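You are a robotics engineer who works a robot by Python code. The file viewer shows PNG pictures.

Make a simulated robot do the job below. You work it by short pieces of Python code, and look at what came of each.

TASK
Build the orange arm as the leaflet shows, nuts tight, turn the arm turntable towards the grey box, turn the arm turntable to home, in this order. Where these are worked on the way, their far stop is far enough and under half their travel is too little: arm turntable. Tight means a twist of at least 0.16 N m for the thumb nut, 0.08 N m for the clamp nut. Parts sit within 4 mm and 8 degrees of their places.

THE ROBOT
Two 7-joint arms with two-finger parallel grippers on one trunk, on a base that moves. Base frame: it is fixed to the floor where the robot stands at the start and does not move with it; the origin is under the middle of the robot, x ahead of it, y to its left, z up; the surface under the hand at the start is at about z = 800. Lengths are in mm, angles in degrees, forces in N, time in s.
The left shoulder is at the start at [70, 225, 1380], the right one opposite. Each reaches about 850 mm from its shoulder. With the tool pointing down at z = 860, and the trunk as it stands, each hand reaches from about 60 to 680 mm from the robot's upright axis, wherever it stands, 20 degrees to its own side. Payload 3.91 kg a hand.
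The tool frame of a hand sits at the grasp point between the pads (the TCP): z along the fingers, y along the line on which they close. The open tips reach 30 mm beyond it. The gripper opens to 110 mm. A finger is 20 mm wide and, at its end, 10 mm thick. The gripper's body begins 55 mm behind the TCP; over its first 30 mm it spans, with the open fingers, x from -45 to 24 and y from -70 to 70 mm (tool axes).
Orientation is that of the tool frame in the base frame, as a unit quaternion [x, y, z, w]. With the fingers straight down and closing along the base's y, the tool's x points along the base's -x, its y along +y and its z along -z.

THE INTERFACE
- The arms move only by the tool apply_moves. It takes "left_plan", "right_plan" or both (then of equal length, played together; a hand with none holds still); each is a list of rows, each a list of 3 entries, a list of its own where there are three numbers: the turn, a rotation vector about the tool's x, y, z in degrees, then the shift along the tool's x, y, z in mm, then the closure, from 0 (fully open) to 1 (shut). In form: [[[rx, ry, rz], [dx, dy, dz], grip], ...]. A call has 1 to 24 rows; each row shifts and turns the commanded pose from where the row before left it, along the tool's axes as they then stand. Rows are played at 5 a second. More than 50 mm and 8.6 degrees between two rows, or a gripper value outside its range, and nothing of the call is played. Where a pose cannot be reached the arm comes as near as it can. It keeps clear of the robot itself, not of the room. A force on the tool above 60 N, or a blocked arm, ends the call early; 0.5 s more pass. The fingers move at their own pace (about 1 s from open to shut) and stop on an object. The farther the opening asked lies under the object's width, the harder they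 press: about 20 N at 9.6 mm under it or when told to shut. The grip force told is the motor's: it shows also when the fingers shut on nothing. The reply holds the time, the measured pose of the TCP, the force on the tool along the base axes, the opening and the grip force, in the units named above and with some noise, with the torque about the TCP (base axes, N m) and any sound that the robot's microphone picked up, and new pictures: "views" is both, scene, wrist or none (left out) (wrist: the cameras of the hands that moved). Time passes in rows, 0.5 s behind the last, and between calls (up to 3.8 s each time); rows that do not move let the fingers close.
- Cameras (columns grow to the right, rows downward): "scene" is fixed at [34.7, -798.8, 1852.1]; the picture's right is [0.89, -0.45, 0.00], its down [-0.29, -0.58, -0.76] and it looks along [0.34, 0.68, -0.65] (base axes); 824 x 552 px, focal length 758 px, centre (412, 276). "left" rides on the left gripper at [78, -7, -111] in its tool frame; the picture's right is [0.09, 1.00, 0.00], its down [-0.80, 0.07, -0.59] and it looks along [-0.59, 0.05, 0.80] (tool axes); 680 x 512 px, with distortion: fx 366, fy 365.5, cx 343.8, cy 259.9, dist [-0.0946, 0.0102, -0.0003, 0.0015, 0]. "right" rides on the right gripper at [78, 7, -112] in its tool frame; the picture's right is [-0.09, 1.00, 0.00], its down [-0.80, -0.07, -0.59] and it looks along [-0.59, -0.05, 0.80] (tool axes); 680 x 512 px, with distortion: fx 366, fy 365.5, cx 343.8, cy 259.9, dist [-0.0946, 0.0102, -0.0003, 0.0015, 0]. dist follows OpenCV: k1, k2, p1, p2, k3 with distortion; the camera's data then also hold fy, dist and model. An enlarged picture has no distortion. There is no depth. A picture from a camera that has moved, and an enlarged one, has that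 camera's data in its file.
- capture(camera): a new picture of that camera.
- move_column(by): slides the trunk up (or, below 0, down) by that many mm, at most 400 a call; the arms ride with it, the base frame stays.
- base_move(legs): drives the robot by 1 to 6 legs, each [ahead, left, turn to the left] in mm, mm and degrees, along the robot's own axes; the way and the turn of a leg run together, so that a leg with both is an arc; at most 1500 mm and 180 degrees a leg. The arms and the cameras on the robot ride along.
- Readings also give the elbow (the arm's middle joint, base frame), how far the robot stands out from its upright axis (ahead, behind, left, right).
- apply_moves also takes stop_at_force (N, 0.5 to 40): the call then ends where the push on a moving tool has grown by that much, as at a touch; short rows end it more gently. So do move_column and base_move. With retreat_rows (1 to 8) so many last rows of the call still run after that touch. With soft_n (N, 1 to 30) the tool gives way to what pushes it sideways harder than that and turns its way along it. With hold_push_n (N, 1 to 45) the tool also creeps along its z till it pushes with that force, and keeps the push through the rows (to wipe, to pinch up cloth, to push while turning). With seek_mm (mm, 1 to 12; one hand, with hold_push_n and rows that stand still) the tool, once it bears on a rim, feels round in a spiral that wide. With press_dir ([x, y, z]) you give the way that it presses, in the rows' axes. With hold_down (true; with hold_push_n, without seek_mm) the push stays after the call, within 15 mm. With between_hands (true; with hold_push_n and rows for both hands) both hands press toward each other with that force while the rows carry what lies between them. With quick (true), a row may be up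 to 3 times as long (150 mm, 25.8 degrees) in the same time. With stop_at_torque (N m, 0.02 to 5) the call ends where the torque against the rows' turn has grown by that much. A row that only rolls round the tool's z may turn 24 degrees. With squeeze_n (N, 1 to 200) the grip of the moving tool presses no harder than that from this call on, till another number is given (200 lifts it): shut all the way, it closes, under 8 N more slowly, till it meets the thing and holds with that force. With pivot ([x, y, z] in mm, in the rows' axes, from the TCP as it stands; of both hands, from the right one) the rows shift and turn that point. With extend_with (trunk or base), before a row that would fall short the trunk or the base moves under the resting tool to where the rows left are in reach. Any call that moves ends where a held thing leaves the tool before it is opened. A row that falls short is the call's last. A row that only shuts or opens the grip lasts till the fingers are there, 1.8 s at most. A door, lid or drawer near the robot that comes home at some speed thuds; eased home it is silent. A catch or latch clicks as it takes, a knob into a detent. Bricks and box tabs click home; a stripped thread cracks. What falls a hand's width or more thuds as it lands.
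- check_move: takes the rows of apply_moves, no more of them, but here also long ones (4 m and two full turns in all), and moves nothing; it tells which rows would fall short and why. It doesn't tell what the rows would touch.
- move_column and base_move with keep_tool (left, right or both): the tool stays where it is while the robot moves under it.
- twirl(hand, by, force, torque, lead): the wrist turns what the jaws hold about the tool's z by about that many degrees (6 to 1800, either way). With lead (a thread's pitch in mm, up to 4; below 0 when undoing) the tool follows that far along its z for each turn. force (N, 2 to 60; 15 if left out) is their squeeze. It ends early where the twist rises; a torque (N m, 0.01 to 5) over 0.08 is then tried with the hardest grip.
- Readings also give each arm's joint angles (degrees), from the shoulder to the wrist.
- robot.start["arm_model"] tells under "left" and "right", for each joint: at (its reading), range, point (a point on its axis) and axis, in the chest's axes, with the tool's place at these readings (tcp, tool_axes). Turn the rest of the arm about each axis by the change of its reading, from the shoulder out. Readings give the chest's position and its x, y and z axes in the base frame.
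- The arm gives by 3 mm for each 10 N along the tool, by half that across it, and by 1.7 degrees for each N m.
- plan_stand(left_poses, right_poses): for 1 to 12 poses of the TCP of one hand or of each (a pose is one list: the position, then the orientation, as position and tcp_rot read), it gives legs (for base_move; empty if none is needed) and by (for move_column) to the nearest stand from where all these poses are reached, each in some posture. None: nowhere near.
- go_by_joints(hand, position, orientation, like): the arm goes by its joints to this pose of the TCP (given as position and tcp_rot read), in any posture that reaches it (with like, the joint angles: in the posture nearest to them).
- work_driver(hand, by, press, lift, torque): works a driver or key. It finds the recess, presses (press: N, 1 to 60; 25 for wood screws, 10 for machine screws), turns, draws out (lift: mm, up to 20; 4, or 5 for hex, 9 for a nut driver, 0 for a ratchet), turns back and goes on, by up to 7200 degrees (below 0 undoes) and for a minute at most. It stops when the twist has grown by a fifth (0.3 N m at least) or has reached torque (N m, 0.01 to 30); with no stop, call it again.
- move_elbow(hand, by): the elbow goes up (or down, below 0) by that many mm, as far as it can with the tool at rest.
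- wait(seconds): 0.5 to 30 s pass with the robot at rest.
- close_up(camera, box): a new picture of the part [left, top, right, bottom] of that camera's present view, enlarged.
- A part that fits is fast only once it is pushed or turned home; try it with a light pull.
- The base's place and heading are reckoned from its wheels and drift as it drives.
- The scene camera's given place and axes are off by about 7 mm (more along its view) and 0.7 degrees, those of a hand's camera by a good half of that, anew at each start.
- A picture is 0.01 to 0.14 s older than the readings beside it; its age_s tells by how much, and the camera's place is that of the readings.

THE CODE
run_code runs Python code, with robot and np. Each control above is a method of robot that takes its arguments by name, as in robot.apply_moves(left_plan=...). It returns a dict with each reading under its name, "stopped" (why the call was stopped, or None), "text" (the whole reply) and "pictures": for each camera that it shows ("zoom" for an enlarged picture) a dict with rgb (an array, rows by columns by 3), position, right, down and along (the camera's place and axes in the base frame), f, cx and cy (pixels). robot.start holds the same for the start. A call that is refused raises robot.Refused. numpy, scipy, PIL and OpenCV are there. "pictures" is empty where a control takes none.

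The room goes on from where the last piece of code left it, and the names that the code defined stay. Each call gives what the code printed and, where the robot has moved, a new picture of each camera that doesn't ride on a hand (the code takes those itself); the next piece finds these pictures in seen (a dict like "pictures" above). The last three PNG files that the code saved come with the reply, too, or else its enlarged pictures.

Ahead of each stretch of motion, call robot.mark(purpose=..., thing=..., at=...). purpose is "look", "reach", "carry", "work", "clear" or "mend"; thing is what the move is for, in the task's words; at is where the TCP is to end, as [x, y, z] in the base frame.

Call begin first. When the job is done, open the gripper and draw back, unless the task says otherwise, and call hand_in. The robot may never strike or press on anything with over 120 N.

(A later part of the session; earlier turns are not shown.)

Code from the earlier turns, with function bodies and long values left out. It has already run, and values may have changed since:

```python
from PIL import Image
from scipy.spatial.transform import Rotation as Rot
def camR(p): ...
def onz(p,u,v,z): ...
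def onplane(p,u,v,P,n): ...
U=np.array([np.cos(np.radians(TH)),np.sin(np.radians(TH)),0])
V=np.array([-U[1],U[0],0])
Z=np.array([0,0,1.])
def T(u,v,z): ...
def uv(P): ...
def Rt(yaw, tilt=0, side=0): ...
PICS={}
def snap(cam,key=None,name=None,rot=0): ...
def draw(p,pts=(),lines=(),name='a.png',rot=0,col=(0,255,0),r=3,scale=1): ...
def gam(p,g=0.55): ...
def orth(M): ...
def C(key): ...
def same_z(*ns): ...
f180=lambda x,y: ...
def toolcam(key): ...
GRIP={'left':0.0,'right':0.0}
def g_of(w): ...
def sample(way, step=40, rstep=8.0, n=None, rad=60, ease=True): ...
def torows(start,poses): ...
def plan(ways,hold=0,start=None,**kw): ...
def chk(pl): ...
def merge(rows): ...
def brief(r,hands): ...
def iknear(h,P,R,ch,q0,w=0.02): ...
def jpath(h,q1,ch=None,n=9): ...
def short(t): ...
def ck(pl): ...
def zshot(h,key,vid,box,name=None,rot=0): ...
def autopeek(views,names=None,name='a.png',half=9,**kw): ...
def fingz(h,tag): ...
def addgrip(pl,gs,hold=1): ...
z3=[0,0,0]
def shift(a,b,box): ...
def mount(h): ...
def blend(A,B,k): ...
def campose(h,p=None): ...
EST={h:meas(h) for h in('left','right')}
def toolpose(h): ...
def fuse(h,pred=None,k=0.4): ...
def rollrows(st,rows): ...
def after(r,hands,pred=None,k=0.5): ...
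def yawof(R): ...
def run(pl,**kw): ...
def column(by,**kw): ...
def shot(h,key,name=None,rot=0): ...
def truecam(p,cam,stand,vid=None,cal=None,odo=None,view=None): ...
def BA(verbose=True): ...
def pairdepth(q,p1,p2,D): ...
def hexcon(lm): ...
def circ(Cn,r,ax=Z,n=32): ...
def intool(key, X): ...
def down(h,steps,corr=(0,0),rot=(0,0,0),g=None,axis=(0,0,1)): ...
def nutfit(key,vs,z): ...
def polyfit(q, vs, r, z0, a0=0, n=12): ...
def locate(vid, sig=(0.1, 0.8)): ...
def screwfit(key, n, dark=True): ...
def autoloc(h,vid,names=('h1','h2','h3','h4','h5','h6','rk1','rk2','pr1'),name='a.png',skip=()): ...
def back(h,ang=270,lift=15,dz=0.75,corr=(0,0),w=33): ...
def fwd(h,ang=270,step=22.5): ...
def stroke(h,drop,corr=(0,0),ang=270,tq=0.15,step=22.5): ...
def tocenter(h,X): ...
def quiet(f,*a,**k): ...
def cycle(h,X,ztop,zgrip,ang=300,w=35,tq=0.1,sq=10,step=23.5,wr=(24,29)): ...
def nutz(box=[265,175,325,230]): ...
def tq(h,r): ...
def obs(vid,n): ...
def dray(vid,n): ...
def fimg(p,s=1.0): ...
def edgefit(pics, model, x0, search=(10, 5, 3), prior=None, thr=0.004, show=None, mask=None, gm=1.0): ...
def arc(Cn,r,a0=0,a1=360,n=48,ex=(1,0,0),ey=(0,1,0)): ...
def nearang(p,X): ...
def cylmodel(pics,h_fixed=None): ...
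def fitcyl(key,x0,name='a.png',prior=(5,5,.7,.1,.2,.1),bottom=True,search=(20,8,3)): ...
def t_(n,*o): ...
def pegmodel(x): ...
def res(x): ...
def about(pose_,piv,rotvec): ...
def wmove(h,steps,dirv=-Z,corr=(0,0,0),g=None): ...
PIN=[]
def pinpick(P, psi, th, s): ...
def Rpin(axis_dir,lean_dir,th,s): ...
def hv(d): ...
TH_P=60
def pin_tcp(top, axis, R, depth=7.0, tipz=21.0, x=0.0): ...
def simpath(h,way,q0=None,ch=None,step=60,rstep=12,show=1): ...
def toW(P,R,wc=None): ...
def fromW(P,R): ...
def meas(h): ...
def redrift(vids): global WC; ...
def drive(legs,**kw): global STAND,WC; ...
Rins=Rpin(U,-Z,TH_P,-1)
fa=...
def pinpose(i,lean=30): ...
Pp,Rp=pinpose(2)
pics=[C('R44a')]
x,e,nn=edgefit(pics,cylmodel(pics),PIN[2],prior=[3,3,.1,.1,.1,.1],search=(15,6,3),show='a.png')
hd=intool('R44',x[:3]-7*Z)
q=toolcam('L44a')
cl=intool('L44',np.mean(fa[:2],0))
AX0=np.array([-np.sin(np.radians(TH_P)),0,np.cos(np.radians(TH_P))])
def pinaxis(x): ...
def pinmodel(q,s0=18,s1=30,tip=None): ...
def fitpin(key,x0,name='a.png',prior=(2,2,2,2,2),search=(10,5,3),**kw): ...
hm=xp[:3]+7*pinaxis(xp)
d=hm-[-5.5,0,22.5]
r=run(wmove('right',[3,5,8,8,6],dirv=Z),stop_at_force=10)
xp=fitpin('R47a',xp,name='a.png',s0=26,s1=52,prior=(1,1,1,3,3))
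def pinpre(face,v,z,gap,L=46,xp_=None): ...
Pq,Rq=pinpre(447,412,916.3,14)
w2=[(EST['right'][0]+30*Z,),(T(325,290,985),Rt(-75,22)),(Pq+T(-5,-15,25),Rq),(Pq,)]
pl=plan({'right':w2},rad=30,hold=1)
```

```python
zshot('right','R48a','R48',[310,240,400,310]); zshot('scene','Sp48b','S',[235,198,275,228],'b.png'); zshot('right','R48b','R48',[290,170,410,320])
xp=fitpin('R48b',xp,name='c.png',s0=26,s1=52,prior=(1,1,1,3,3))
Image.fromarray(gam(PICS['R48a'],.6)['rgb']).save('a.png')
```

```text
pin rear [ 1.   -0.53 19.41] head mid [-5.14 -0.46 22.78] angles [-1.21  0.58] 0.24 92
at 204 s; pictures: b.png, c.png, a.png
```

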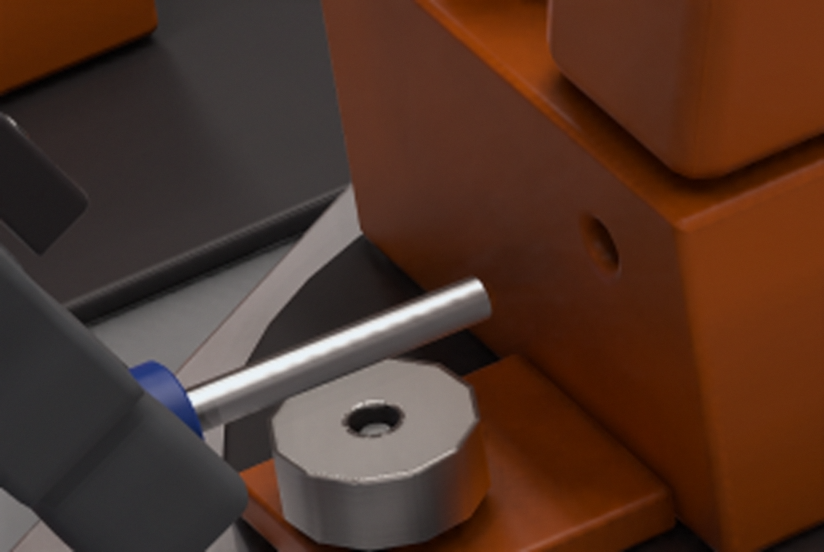

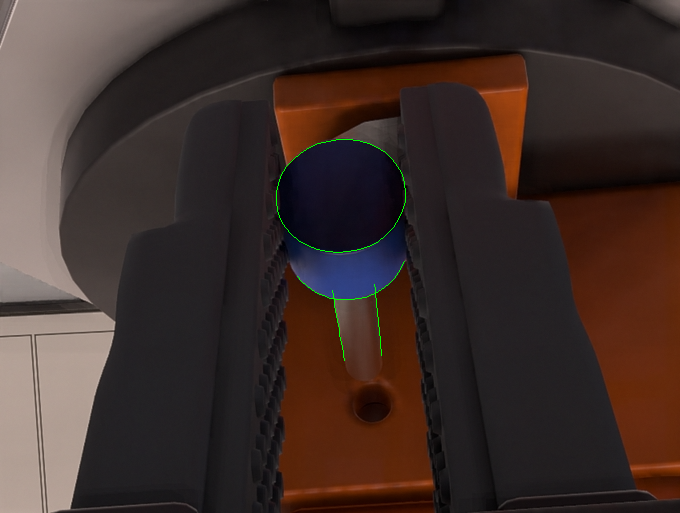

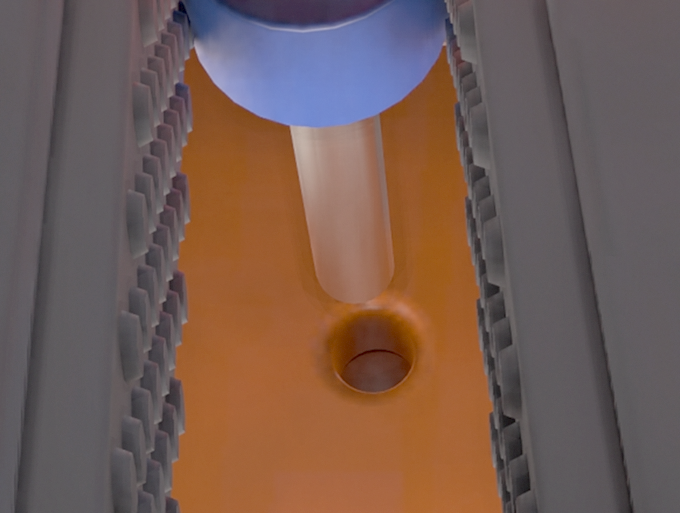

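```python
h_,s_=C('R48a'),C('Sp48b')
tip=t_('tip',(h_,354,268),(s_,480,298)); hole=t_('hole',(h_,372,353),(s_,601,243))
def tool2w(vid,X):
    c,q=C(vid),toolcam(vid); return np.asarray(c['position'])+(camR(c)@(camR(q).T@(np.asarray(X)-q['position']).T)).T
a=pinaxis(xp); rear=tool2w('R48',xp[:3]); aw=tool2w('R48',xp[:3]+a)-rear
print('rear',uv(rear),'axis',uv(aw).round(3).tolist(),'len',(tip-rear)@aw,'tip by model',uv(rear+aw*((tip-rear)@aw)))
print('shaft near head (scene)',uv(onplane(s_,197,411,rear,V)),'model',uv(rear+14*aw))
print('tip dia',np.linalg.norm(onplane(h_,315,268,tip,U)-onplane(h_,394,268,tip,U)),'hole dia',np.linalg.norm(onplane(h_,332,357,hole,U)-onplane(h_,414,357,hole,U)))
```

```text
tip [429.4 412.4 915.9] [0.0, 0.0]
hole [447.9 412.8 916.1] [0.0, 0.0]
rear [371.85 412.98 917.04] axis [1.0, -0.007, 0.0] len 57.56929918876413 tip by model [429.42 412.56 917.06]
shaft near head (scene) [388.12 412.98 916.77] model [385.85 412.88 917.04]
tip dia 6.0234483362386335 hole dia 6.7527319437195645
at 204 s; pictures: none, as the robot has not moved
```

```python
UB=hv(-0.25)
run(addgrip(wmove('right',[5,6,3,1.5],dirv=UB,corr=T(0,0.45,0.1)),{},1))
autoloc('right','R49',name=None); zshot('right','R49a','R49',[310,240,400,310]); zshot('scene','Sp49','S',[235,198,275,228],'b.png')
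im=draw(gam(C('R49a'),.6),lines=[arc(hole,3.4,ex=V,ey=Z)],name='a.png')
print(uv(tool2w('R49',xp[:3]+57.6*a)))
```

```text
t=205.6 stopped=None
 right: uv=[380.2 413.8 935.3] F=[-0.5, 0.5, 0.5] M=[0.02, -0.01, -0.02] w=15.1 gf=20.2 q=[71.9, -6.0, -127.6, 94.9, -63.9, -49.1, -163.8] elbow=[ 388.  202. 1330.] 
 chest [  46.  386. 1433.] ["right joints allow a turn about the tool's z of: [360.0, -20.0]", 'stops so far: 1, the hardest at 83 N']
  est right [379.1 413.8 934.9] yaw 10.9 z [0.473, 0.092, -0.876]
view [ 0.05 -0.01 -0.05  0.5   0.75 -0.04] res [ 0.   0.2  0.2 -0.1 -0.2 -0.1  0.2 -0.1 -0.2  0. ]
[445.87 413.21 917.47]
at 206 s; pictures: scene, b.png, a.png
```

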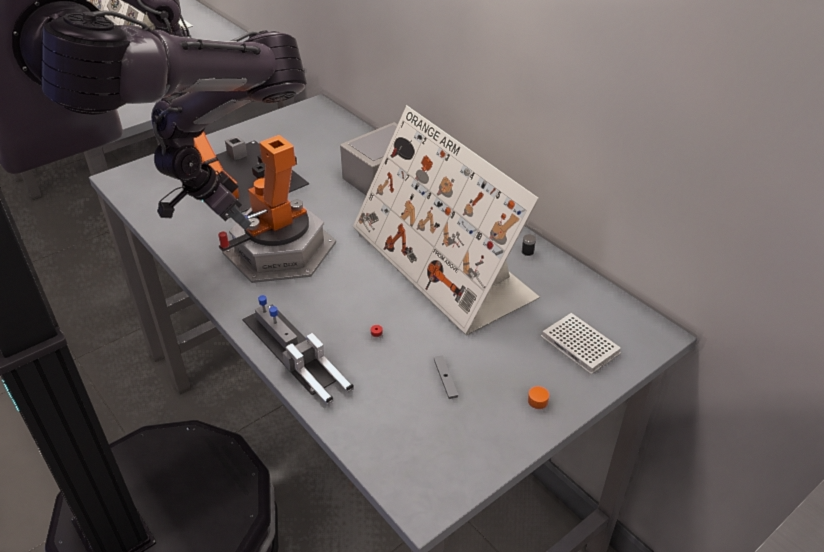

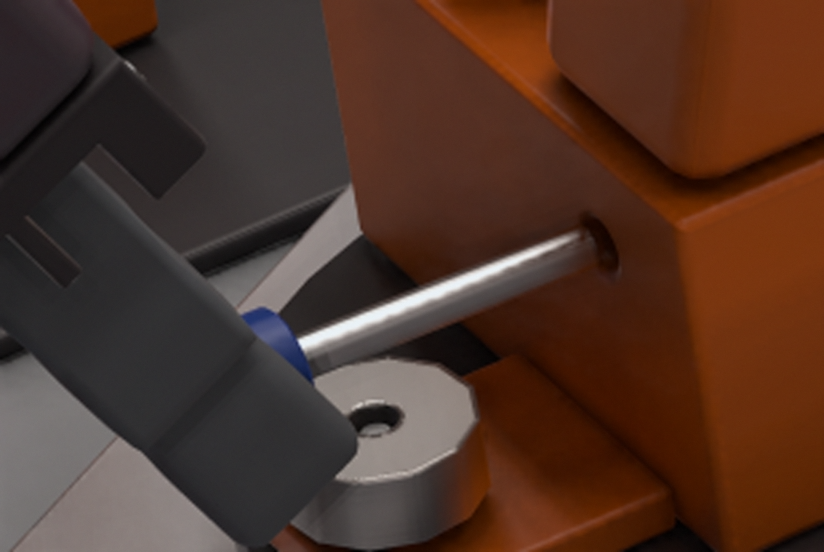

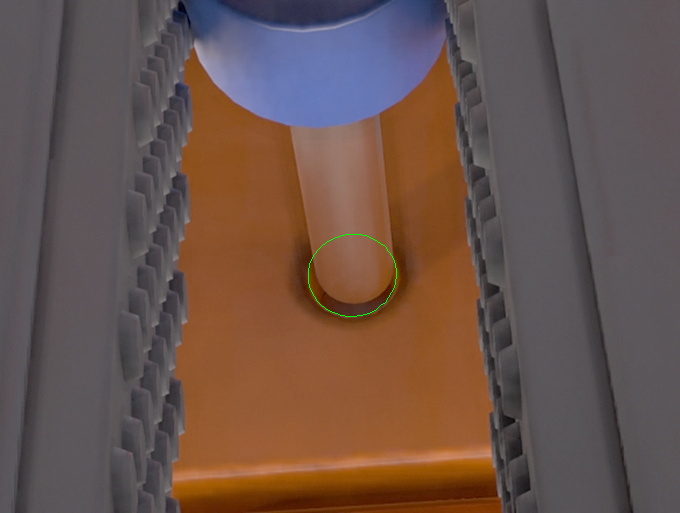

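```python
robot.mark(purpose='work',thing='pin',at=(EST['right'][0]+46*UB).tolist())
r=run(wmove('right',[1.5,1.5,1.5,2.5,3,2,2,2,3,4,4,4,4,4,2.5,1.5,1.5,1,1],dirv=UB,corr=T(0,-0.2,-0.2)),stop_at_force=8)
autoloc('right','R50',name=None); zshot('right','R50a','R50',[290,170,410,320],'a.png'); zshot('scene','Sp50','S',[235,195,285,232],'b.png')
print('head front',uv(tool2w('R50',xp[:3]+14*a)))
```

```text
t=209.3 stopped=stopped in row 16 (right hand): the force on the tool changed by as much as was asked; the commanded pose now lies on the row's line, as far along as the tool got
 right: uv=[416.4 413.1 933.6] F=[-1.8, -1.6, -1.4] M=[-0.03, 0.03, -0.06] w=15.1 gf=20.2 q=[74.9, -5.0, -128.4, 91.8, -58.3, -44.8, -169.9] elbow=[ 395.  201. 1345.] 
 chest [  46.  386. 1433.] ["right joints allow a turn about the tool's z of: [360.0, -20.0]", 'stops so far: 1, the hardest at 83 N', "stopped in row 16 (right hand): the force on the tool changed by as much as was asked; the commanded pose now lies on the row's line, as far along as the tool got"]
  est right [415.4 414.5 934. ] yaw 10.9 z [0.471, 0.091, -0.877]
view [ 0.01 -0.01 -0.02  0.23 -0.05  0.14] res [-0.  -0.1 -0.   0.1]
head front [438.02 413.51 916.62]
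at 209 s; pictures: scene, a.png, b.png
```

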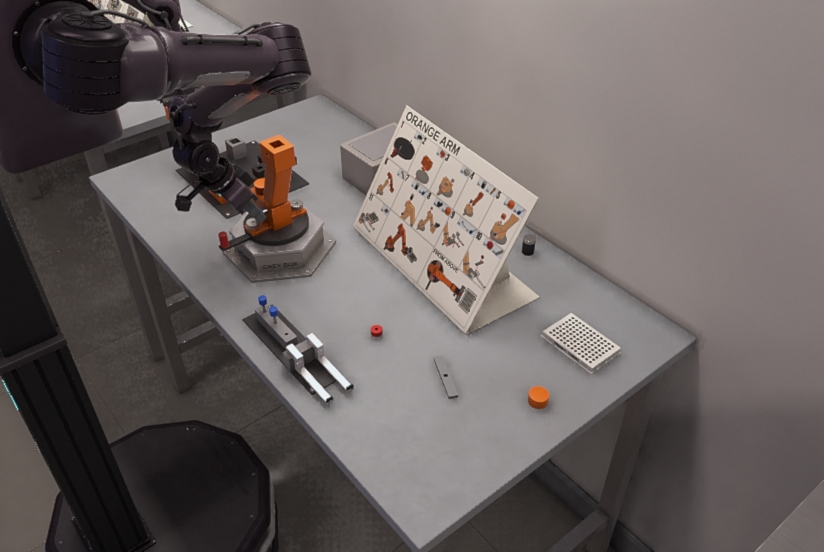

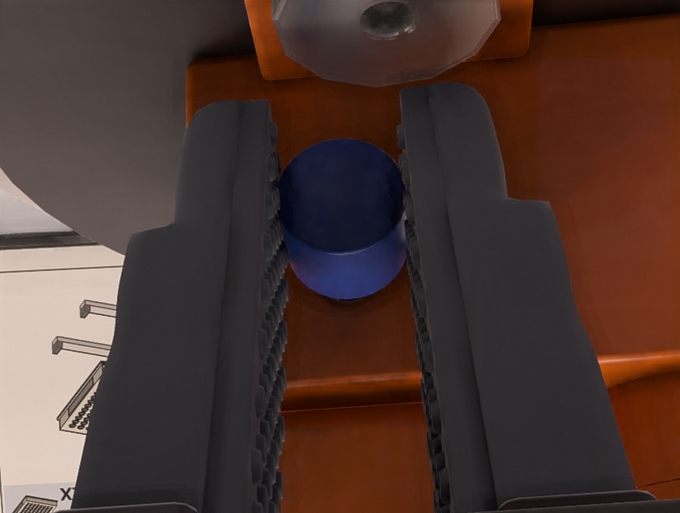

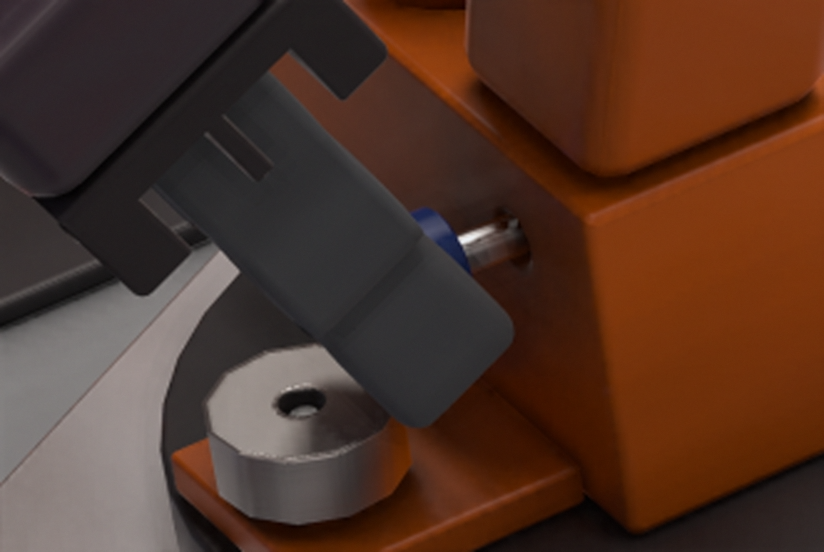

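```python
R=EST['right'][1]; pd=R.inv().apply(UB).tolist()
rows=[[[0,0,0],R.inv().apply(T(0,-0.7,-0.6)).tolist(),1.0]]+[[z3,z3,1.0]]*7
r=run({'right_plan':rows},hold_push_n=8,press_dir=pd)
autoloc('right','R51',name=None); zshot('right','R51a','R51',[290,170,410,320],'a.png'); zshot('scene','Sp51','S',[235,195,285,232],'b.png')
print('head front',uv(tool2w('R51',xp[:3]+14*a)))
```

```text
t=211.4 stopped=None
 right: uv=[421.5 412.2 933.8] F=[-3.8, -0.4, -1.4] M=[-0.01, 0.02, -0.02] w=15.1 gf=20.2 q=[75.4, -4.8, -128.7, 91.4, -57.1, -44.1, -171.0] elbow=[ 395.  195. 1345.] 
 chest [  46.  386. 1433.] ["right joints allow a turn about the tool's z of: [360.0, -10.0]", 'stops so far: 1, the hardest at 83 N']
  est right [420.9 413.2 933.5] yaw 11.0 z [0.473, 0.093, -0.876]
view [ 0.07 -0.   -0.01 -0.01  0.57  0.27] res [ 0.  -0.1  0.1  0.2]
head front [443.46 413.06 916.33]
at 211 s; pictures: scene, a.png, b.png
```

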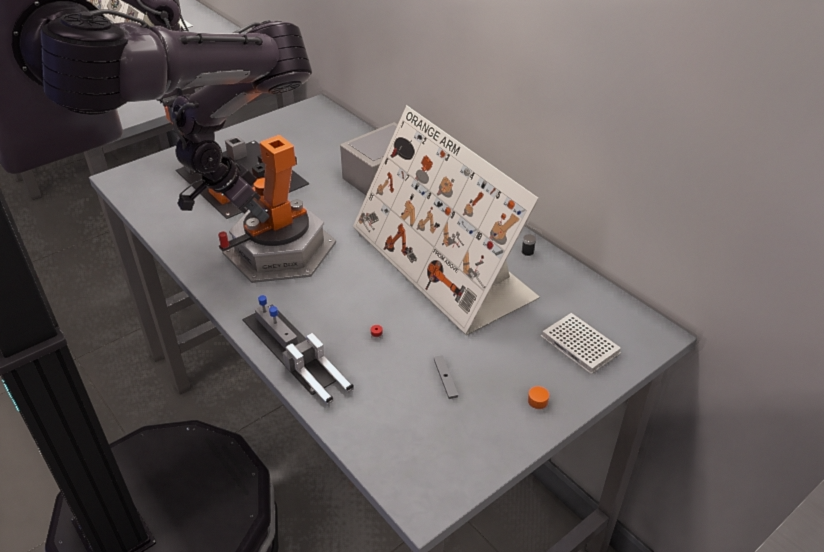

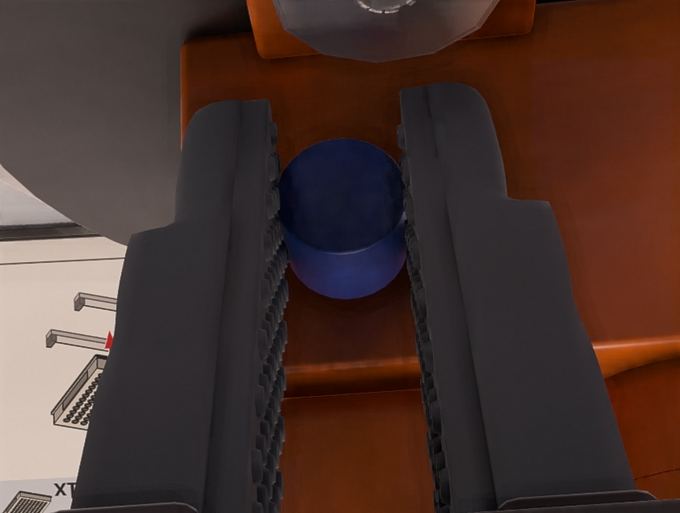

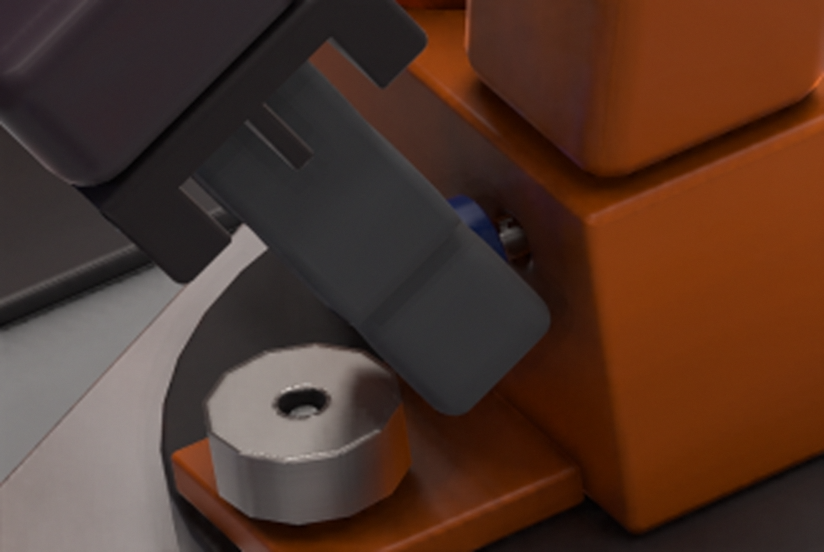

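```python
r=run({'right_plan':[[z3,z3,1.0]]*7},hold_push_n=12,press_dir=pd)
autoloc('right','R52',name=None); zshot('right','R52a','R52',[290,170,410,320],'a.png'); zshot('scene','Sp52','S',[235,195,285,232],'b.png')
print('head front',uv(tool2w('R52',xp[:3]+14*a)))
```

```text
t=213.0 stopped=None
 right: uv=[425.4 412.7 935.1] F=[-11.1, -5.0, -0.5] M=[-0.06, 0.09, 0.03] w=14.9 gf=19.5 q=[75.8, -4.7, -128.8, 90.8, -56.3, -42.8, -172.2] elbow=[ 396.  196. 1346.] 
 chest [  45.  386. 1433.] ["right joints allow a turn about the tool's z of: [360.0, -10.0]", 'stops so far: 1, the hardest at 83 N']
  est right [424.5 413.9 934.2] yaw 11.3 z [0.463, 0.092, -0.882]
view [ 0.03  0.01 -0.03  0.02  0.05 -0.1 ] res [ 0.  -0.1 -0.   0.1]
head front [446.83 413.24 916.33]
at 213 s; pictures: scene, a.png, b.png
```

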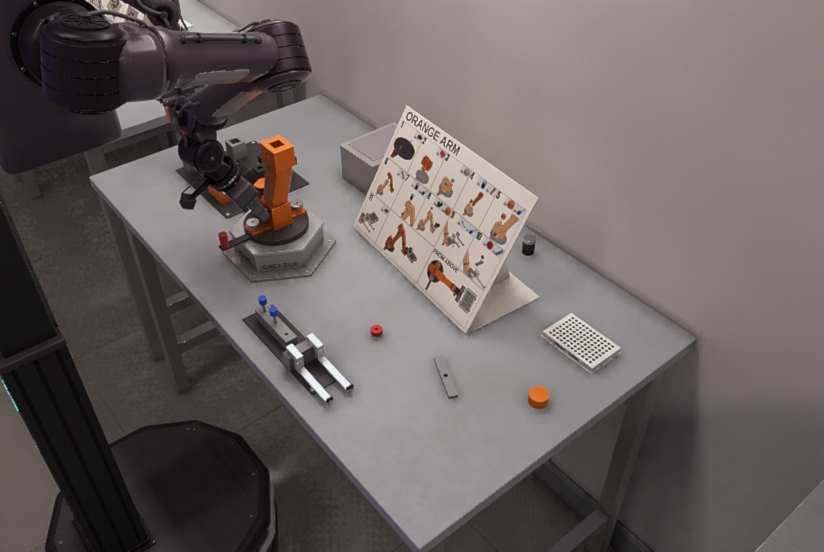

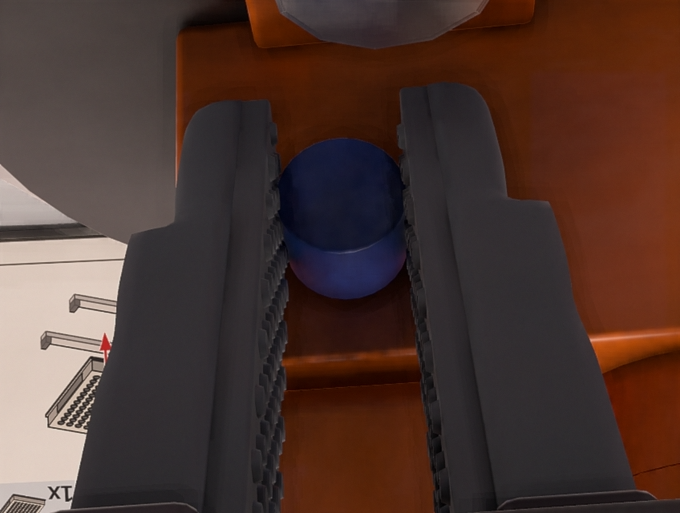

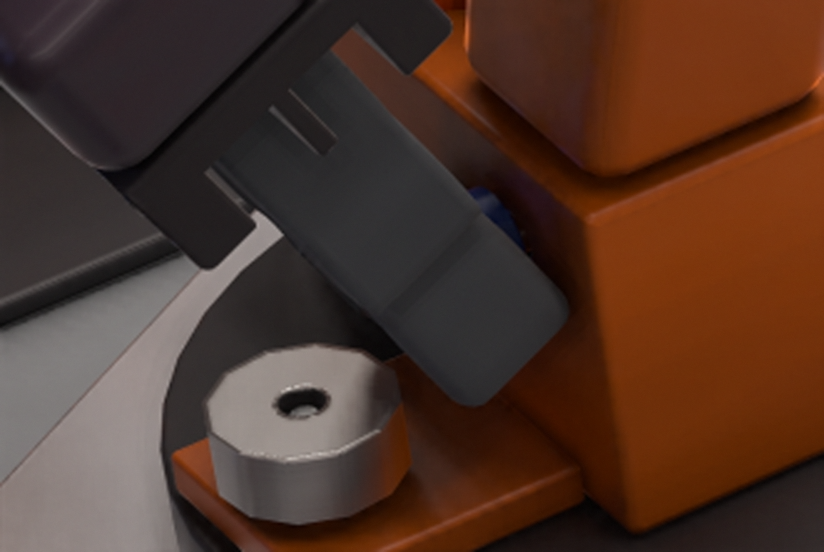

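```python
R=EST['right'][1]; b=lambda s:R.inv().apply(UB*s).tolist(); g=g_of(24)
run({'right_plan':[[z3,b(-2.5),1.0],[z3,z3,1.0],[z3,z3,g],[z3,b(-9),g],[z3,b(-8.5),g],[z3,z3,g],[z3,z3,g],[z3,z3,g_of(3)]]})
EST['right']=meas('right')
zshot('scene','Sp53','S',[235,195,285,232],'a.png')
r=run(wmove('right',[1.5,1,1,1,1],dirv=UB),stop_at_force=4)
r=run({'right_plan':[[z3,z3,GRIP['right']]]*5},hold_push_n=18,press_dir=pd)
zshot('scene','Sp54','S',[235,195,285,232],'b.png');
```

```text
t=215.5 stopped=None
 right: uv=[412.  411.3 934.8] F=[-0.6, -0.1, -0.5] M=[0.0, 0.0, -0.07] w=14.9 gf=19.4 q=[74.7, -5.3, -128.9, 92.5, -58.6, -45.7, -168.8] elbow=[ 395.  198. 1341.] 
 chest [  47.  386. 1433.] ["right joints allow a turn about the tool's z of: [360.0, -20.0]", 'stops so far: 1, the hardest at 83 N']
  est right [410.8 412.2 933.7] yaw 11.0 z [0.477, 0.095, -0.874]
t=216.7 stopped=stopped in row 3 (right hand): the force on the tool changed by as much as was asked; the commanded pose now lies on the row's line, as far along as the tool got
 right: uv=[412.8 410.  933.9] F=[-1.9, 0.7, -0.6] M=[0.0, 0.05, -0.01] w=14.9 gf=20.1 q=[74.9, -5.2, -129.0, 92.4, -58.2, -45.3, -169.2] elbow=[ 394.  200. 1343.] 
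 chest [  47.  386. 1433.] ["right joints allow a turn about the tool's z of: [360.0, -20.0]", 'stops so far: 1, the hardest at 83 N', "stopped in row 3 (right hand): the force on the tool changed by as much as was asked; the commanded pose now lies on the row's line, as far along as the tool got"]
  est right [411.7 411.9 933.9] yaw 11.2 z [0.477, 0.095, -0.874]
t=218.1 stopped=None
 right: uv=[415.  411.6 933.5] F=[-13.9, -4.3, 1.4] M=[-0.05, 0.24, -0.05] w=14.9 gf=20.0 q=[75.6, -4.9, -129.0, 91.8, -56.9, -43.2, -171.0] elbow=[ 396.  194. 1349.] 
 chest [  42.  386. 1434.] ["right joints allow a turn about the tool's z of: [360.0, -10.0]", 'stops so far: 1, the hardest at 83 N']
  est right [414.6 412.8 933.4] yaw 11.3 z [0.459, 0.092, -0.883]
at 218 s; pictures: scene, a.png, b.png
```

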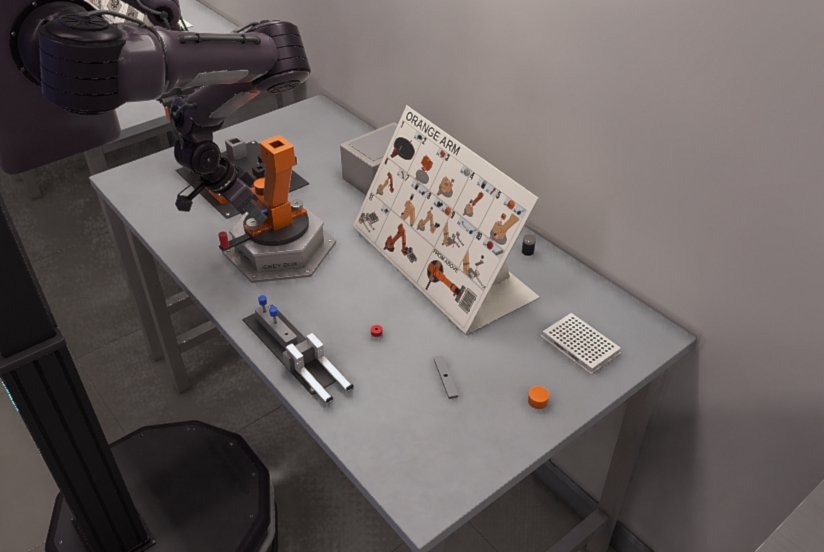

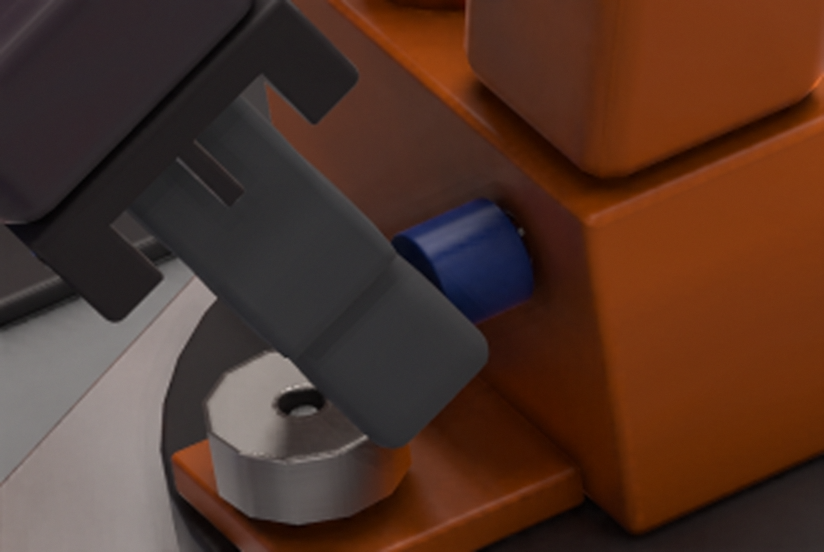

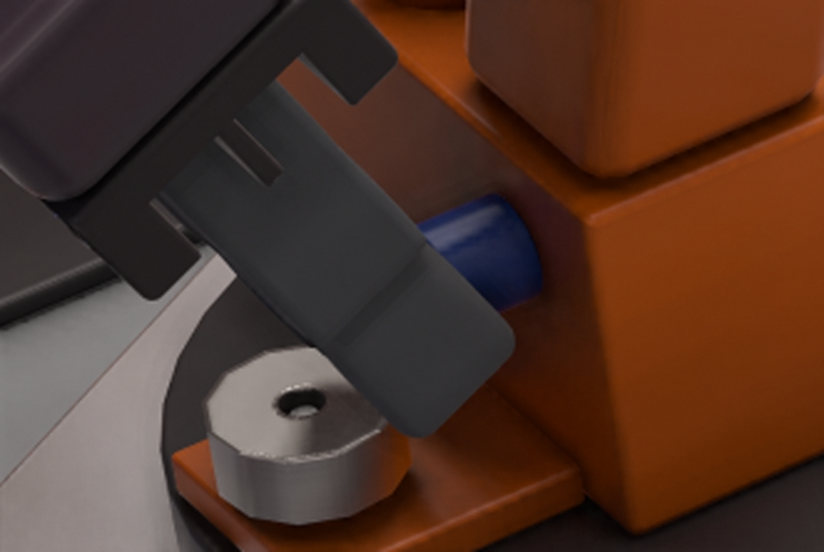

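```python
robot.mark(purpose='clear',thing='pin',at=(EST['right'][0]-35*UB+15*Z).tolist())
R=EST['right'][1]; b=lambda s,z=0:R.inv().apply(UB*s+z*Z).tolist(); g=g_of(28)
run({'right_plan':[[z3,z3,g],[z3,b(-10,2),g],[z3,b(-16,8),g],[z3,b(-14,10),g]]})
EST['right']=meas('right')
autoloc('right','R55',name=None); snap('right',name='a.png'); zshot('scene','Su55','S',[245,128,310,183],'b.png'); zshot('scene','Sp55','S',[235,195,285,232],'c.png');
```

```text
t=220.5 stopped=None
 right: uv=[383.  412.  951.8] F=[0.2, 0.3, 0.1] M=[-0.01, -0.03, 0.01] w=27.8 gf=0.0 q=[74.5, -6.0, -126.7, 97.6, -66.7, -47.7, -160.7] elbow=[ 395.  206. 1339.] 
 chest [  46.  387. 1432.] ["right joints allow a turn about the tool's z of: [360.0, -20.0]", 'stops so far: 1, the hardest at 83 N']
  est right [382.7 412.8 951.9] yaw 10.8 z [0.474, 0.089, -0.876]
view [ 0.01 -0.01 -0.01  0.05  0.08 -0.11] res [-0.2 -0.2  0.2  0.1  0.3  0.  -0.2  0.1]
at 220 s; pictures: scene, a.png, b.png, c.png
```

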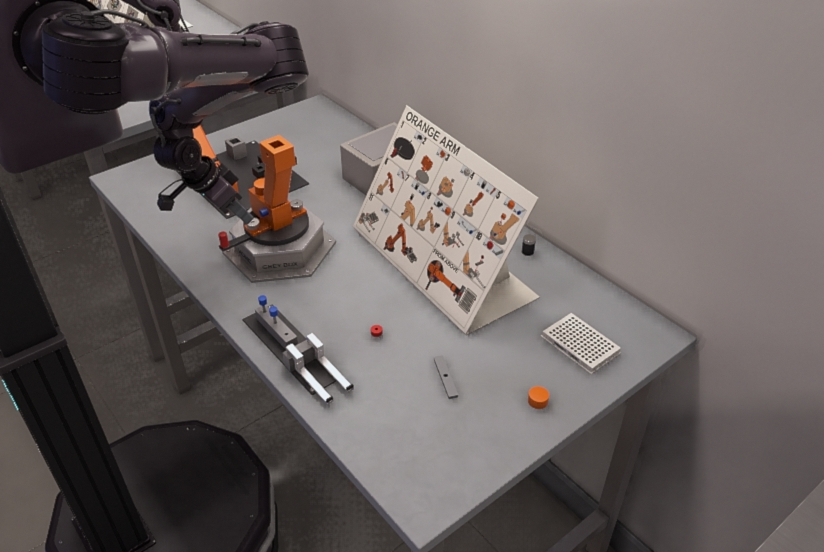

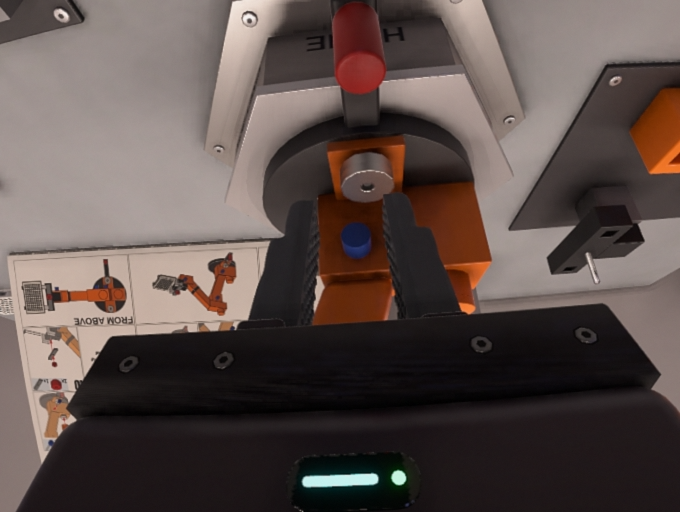

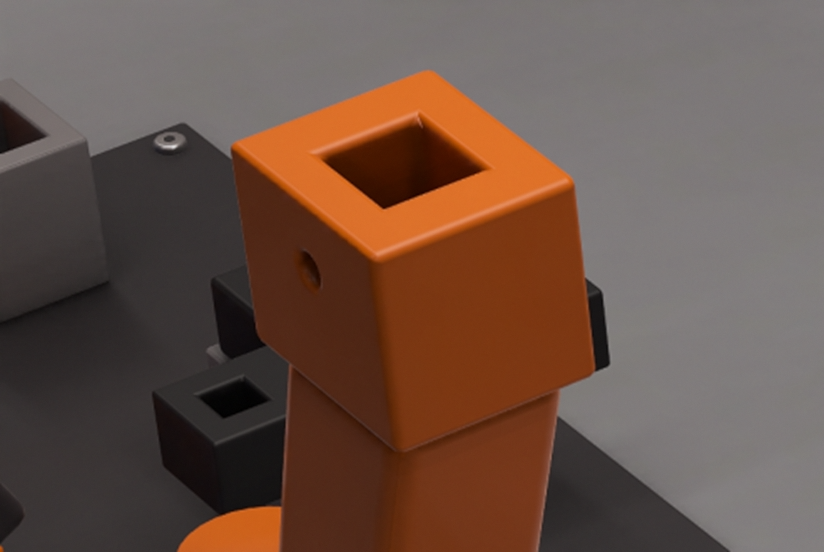

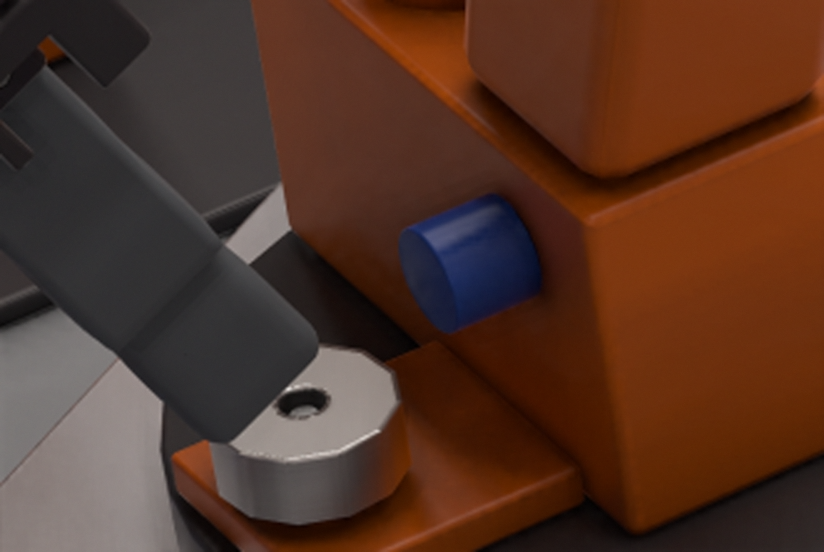

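```python
zshot('right','R55n','R55',[320,125,420,210],'a.png',180); zshot('right','R55l','R55',[10,250,150,335],'b.png',180); zshot('right','R55h','R55',[530,175,670,295],'c.png',180)
s=C('Su55')
for zt in(1084,1085.5,1087): print(zt,[uv(onz(s,*p,zt)).round(1)[:2].tolist() for p in [(232,147),(428,68),(576,181),(377,261)]],uv(np.mean([onz(s,*p,zt) for p in [(309,152),(423,108),(496,166),(383,212)]],0)))
print('upper pin hole',uv(onplane(s,310,270,T(447.5,0,0),U)))
```

```text
1084 [[449.7, 402.5], [494.9, 404.1], [494.4, 349.6], [449.5, 348.8]] [ 472.89  377.6  1084.  ]
1085.5 [[448.6, 400.1], [493.7, 401.8], [493.2, 347.3], [448.4, 346.6]] [ 471.7   375.32 1085.5 ]
1087 [[447.4, 397.8], [492.5, 399.5], [492.0, 345.1], [447.2, 344.3]] [ 470.51  373.05 1087.  ]
upper pin hole [ 447.5   372.82 1071.37]
at 220 s; pictures: a.png, b.png, c.png
```

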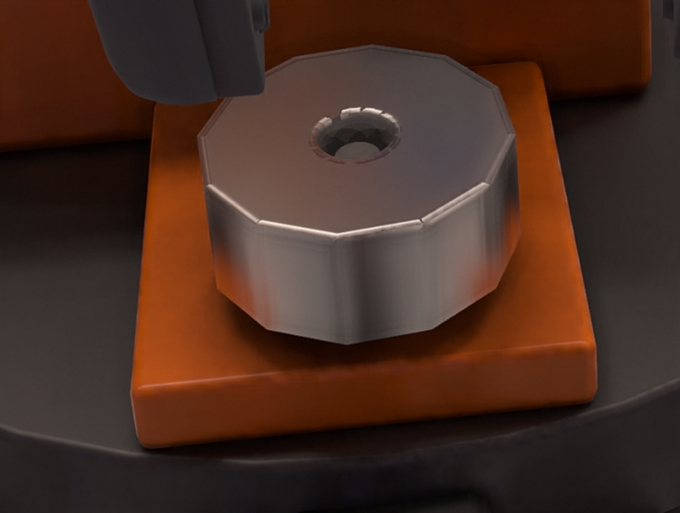

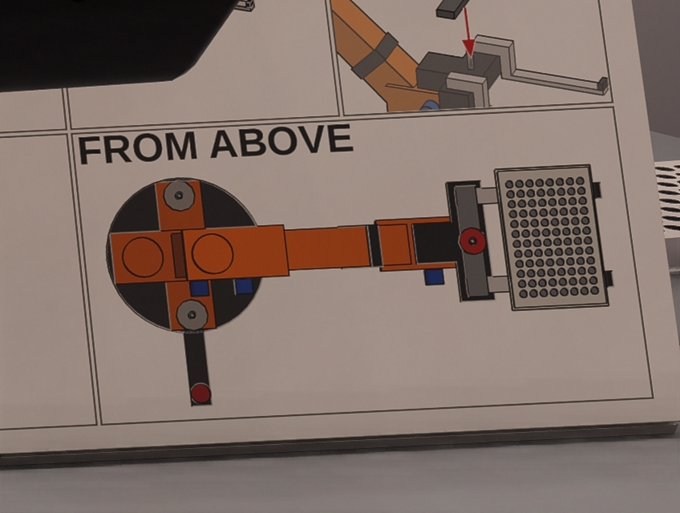

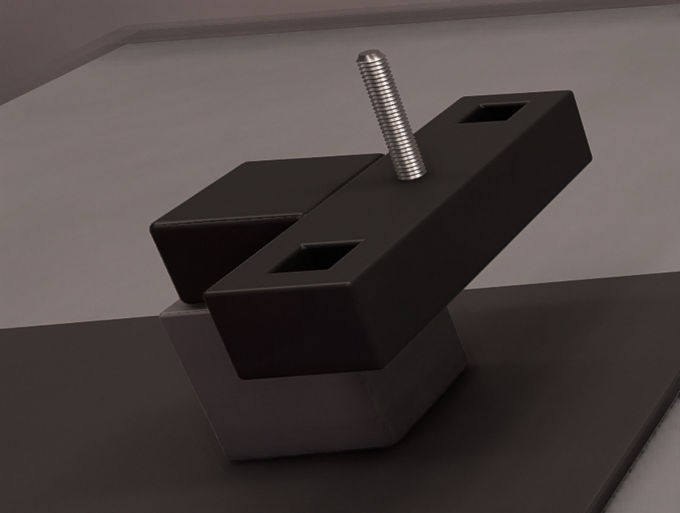

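```python
HM=np.array([-7.3,-0.5,23.3])
def pinpose(i,lean=30):
    Rp=Rpin(-Z,hv(lean),TH_P,-1); return pin_tcp(PIN[i][:3],-Z,Rp,7,HM[2],HM[0]),Rp
Pp,Rp=pinpose(1)
wr=[(T(335,320,985),Rt(-60,10),g_of(30)),(Pp-Rp.apply([0,0,65])+25*Z,Rp,g_of(30)),(Pp-Rp.apply([0,0,30]),)]
pl=plan({'right':wr},rad=30,hold=1,rstep=8.3)
if ck(pl):
    robot.mark(purpose='reach',thing='pin',at=Pp.tolist())
    run(pl); autoloc('right','R56',name=None); zshot('right','R56a','R56',[300,170,400,250])
    pics=[C('R56a')]; x,e,nn=edgefit(pics,cylmodel(pics),PIN[1],prior=[3,3,.1,.1,.1,.1],search=(15,6,3),show='a.png'); print(uv(x[:3]),uv(PIN[1][:3]),e)
    hd=intool('R56',x[:3]-7*Z); print('head in tool',hd)
```

```text
24 every row is in reach
t=225.5 stopped=None
 right: uv=[289.5 173.6 893.1] F=[-0.2, 0.4, 0.6] M=[-0.01, 0.0, -0.01] w=30.0 gf=0.0 q=[16.8, 57.8, -116.8, 95.4, 62.1, -2.1, -130.8] elbow=[ 150.  -88. 1260.] 
 chest [  45.  384. 1432.] ["right joints allow a turn about the tool's z of: [310.0, -50.0]", 'stops so far: 1, the hardest at 83 N']
  est right [290.3 174.5 893.1] yaw -137.9 z [0.643, 0.584, -0.494]
view [ 0.01 -0.05 -0.04  0.88 -0.98 -0.3 ] res [ 0.3 -0.2  0.3  0.2  0.1  0.  -0.5 -0. ]
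[324.59 196.08 865.23] [324.27 196.68 865.23] 0.39
head in tool [-10.11  -2.74  52.23]
at 226 s; pictures: scene, a.png
```

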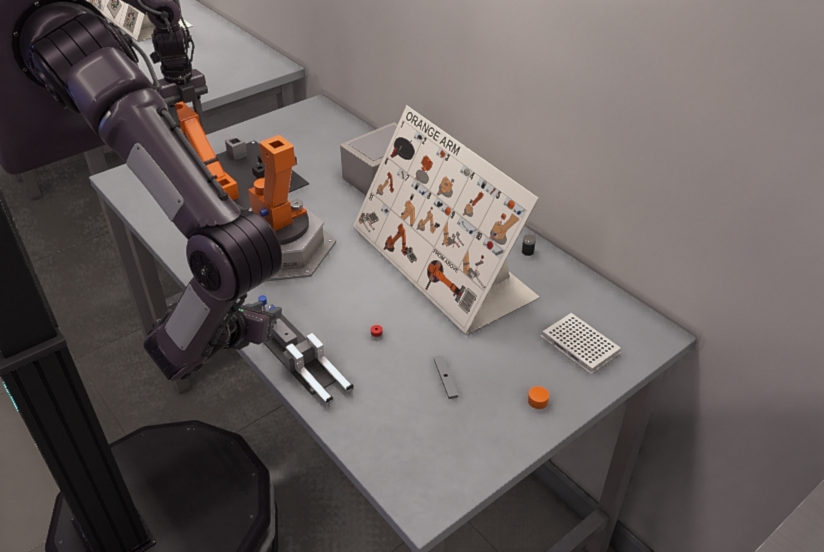

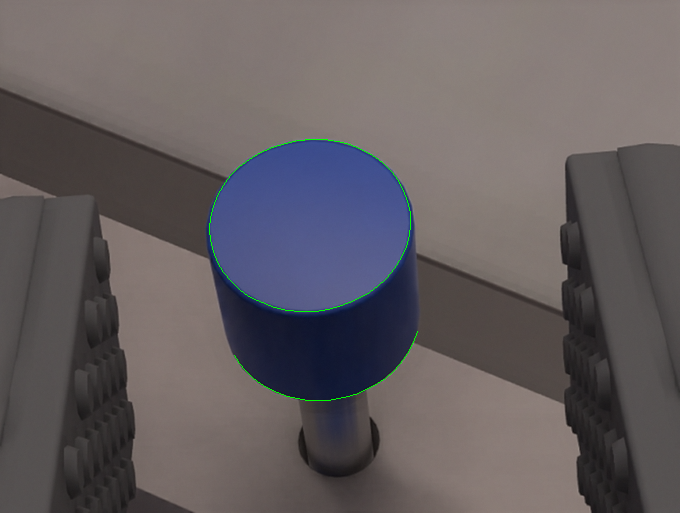

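```python
def grab_pin(vid,hd):
    global xp
    P,R=EST['right']; d=hd-HM; w=(R.inv()*Rp).as_rotvec(degrees=True)
    run({'right_plan':[[w.tolist(),[d[0],d[1],d[2]*.3],g_of(28)],[z3,[0,0,d[2]*.4],g_of(28)],[z3,[0,0,d[2]*.3],g_of(28)],[z3,z3,g_of(28)]]})
    shot('right',vid); zshot('right',vid+'a',vid,[290,170,410,290])
    xp=fitpin(vid+'a',np.r_[HM-7*AX0,0,0],s0=25,s1=33,prior=(2,2,.7,.3,.3))
    d=xp[:3]+7*pinaxis(xp)-HM; d[2]=np.clip(d[2],-.5,.5); d=np.clip(d,-2,2)
    run({'right_plan':[[z3,d.tolist(),g_of(28)],[z3,z3,g_of(28)],[z3,z3,1.0]]})
    shot('right',vid+'x'); zshot('right',vid+'b',vid+'x',[290,170,410,290]); xp=fitpin(vid+'b',np.r_[HM-7*AX0,0,0],name='b.png',s0=25,s1=33)
grab_pin('R57',hd)
```

```text
t=226.9 stopped=None
 right: uv=[307.9 187.  874.7] F=[0.4, -0.5, 0.8] M=[0.01, 0.0, 0.01] w=27.7 gf=0.0 q=[18.7, 53.6, -117.0, 91.4, 60.2, -4.8, -128.9] elbow=[ 164.  -75. 1244.] 
 chest [  45.  383. 1432.] ["right joints allow a turn about the tool's z of: [360.0, -50.0]", 'stops so far: 1, the hardest at 83 N']
  est right [308.9 188.3 875.7] yaw -137.9 z [0.642, 0.579, -0.502]
pin rear [ 2.87  0.39 14.95] head mid [-3.2   0.38 18.44] angles [-0.02 -0.07] 1.02 61
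t=228.1 stopped=None
 right: uv=[309.  186.8 878.4] F=[0.0, 0.5, 0.6] M=[-0.03, 0.04, 0.02] w=14.9 gf=19.9 q=[19.0, 54.0, -117.0, 92.1, 59.9, -5.0, -129.2] elbow=[ 162.  -72. 1250.] 
 chest [  45.  383. 1432.] ["right joints allow a turn about the tool's z of: [320.0, -50.0]", 'stops so far: 1, the hardest at 83 N']
  est right [309.2 187.9 877.6] yaw -137.9 z [0.641, 0.579, -0.503]
pin rear [-1.45 -0.59 22.05] head mid [-7.61 -0.52 25.36] angles [-1.7   0.61] 0.42 90
at 228 s; pictures: scene, a.png, b.png
```

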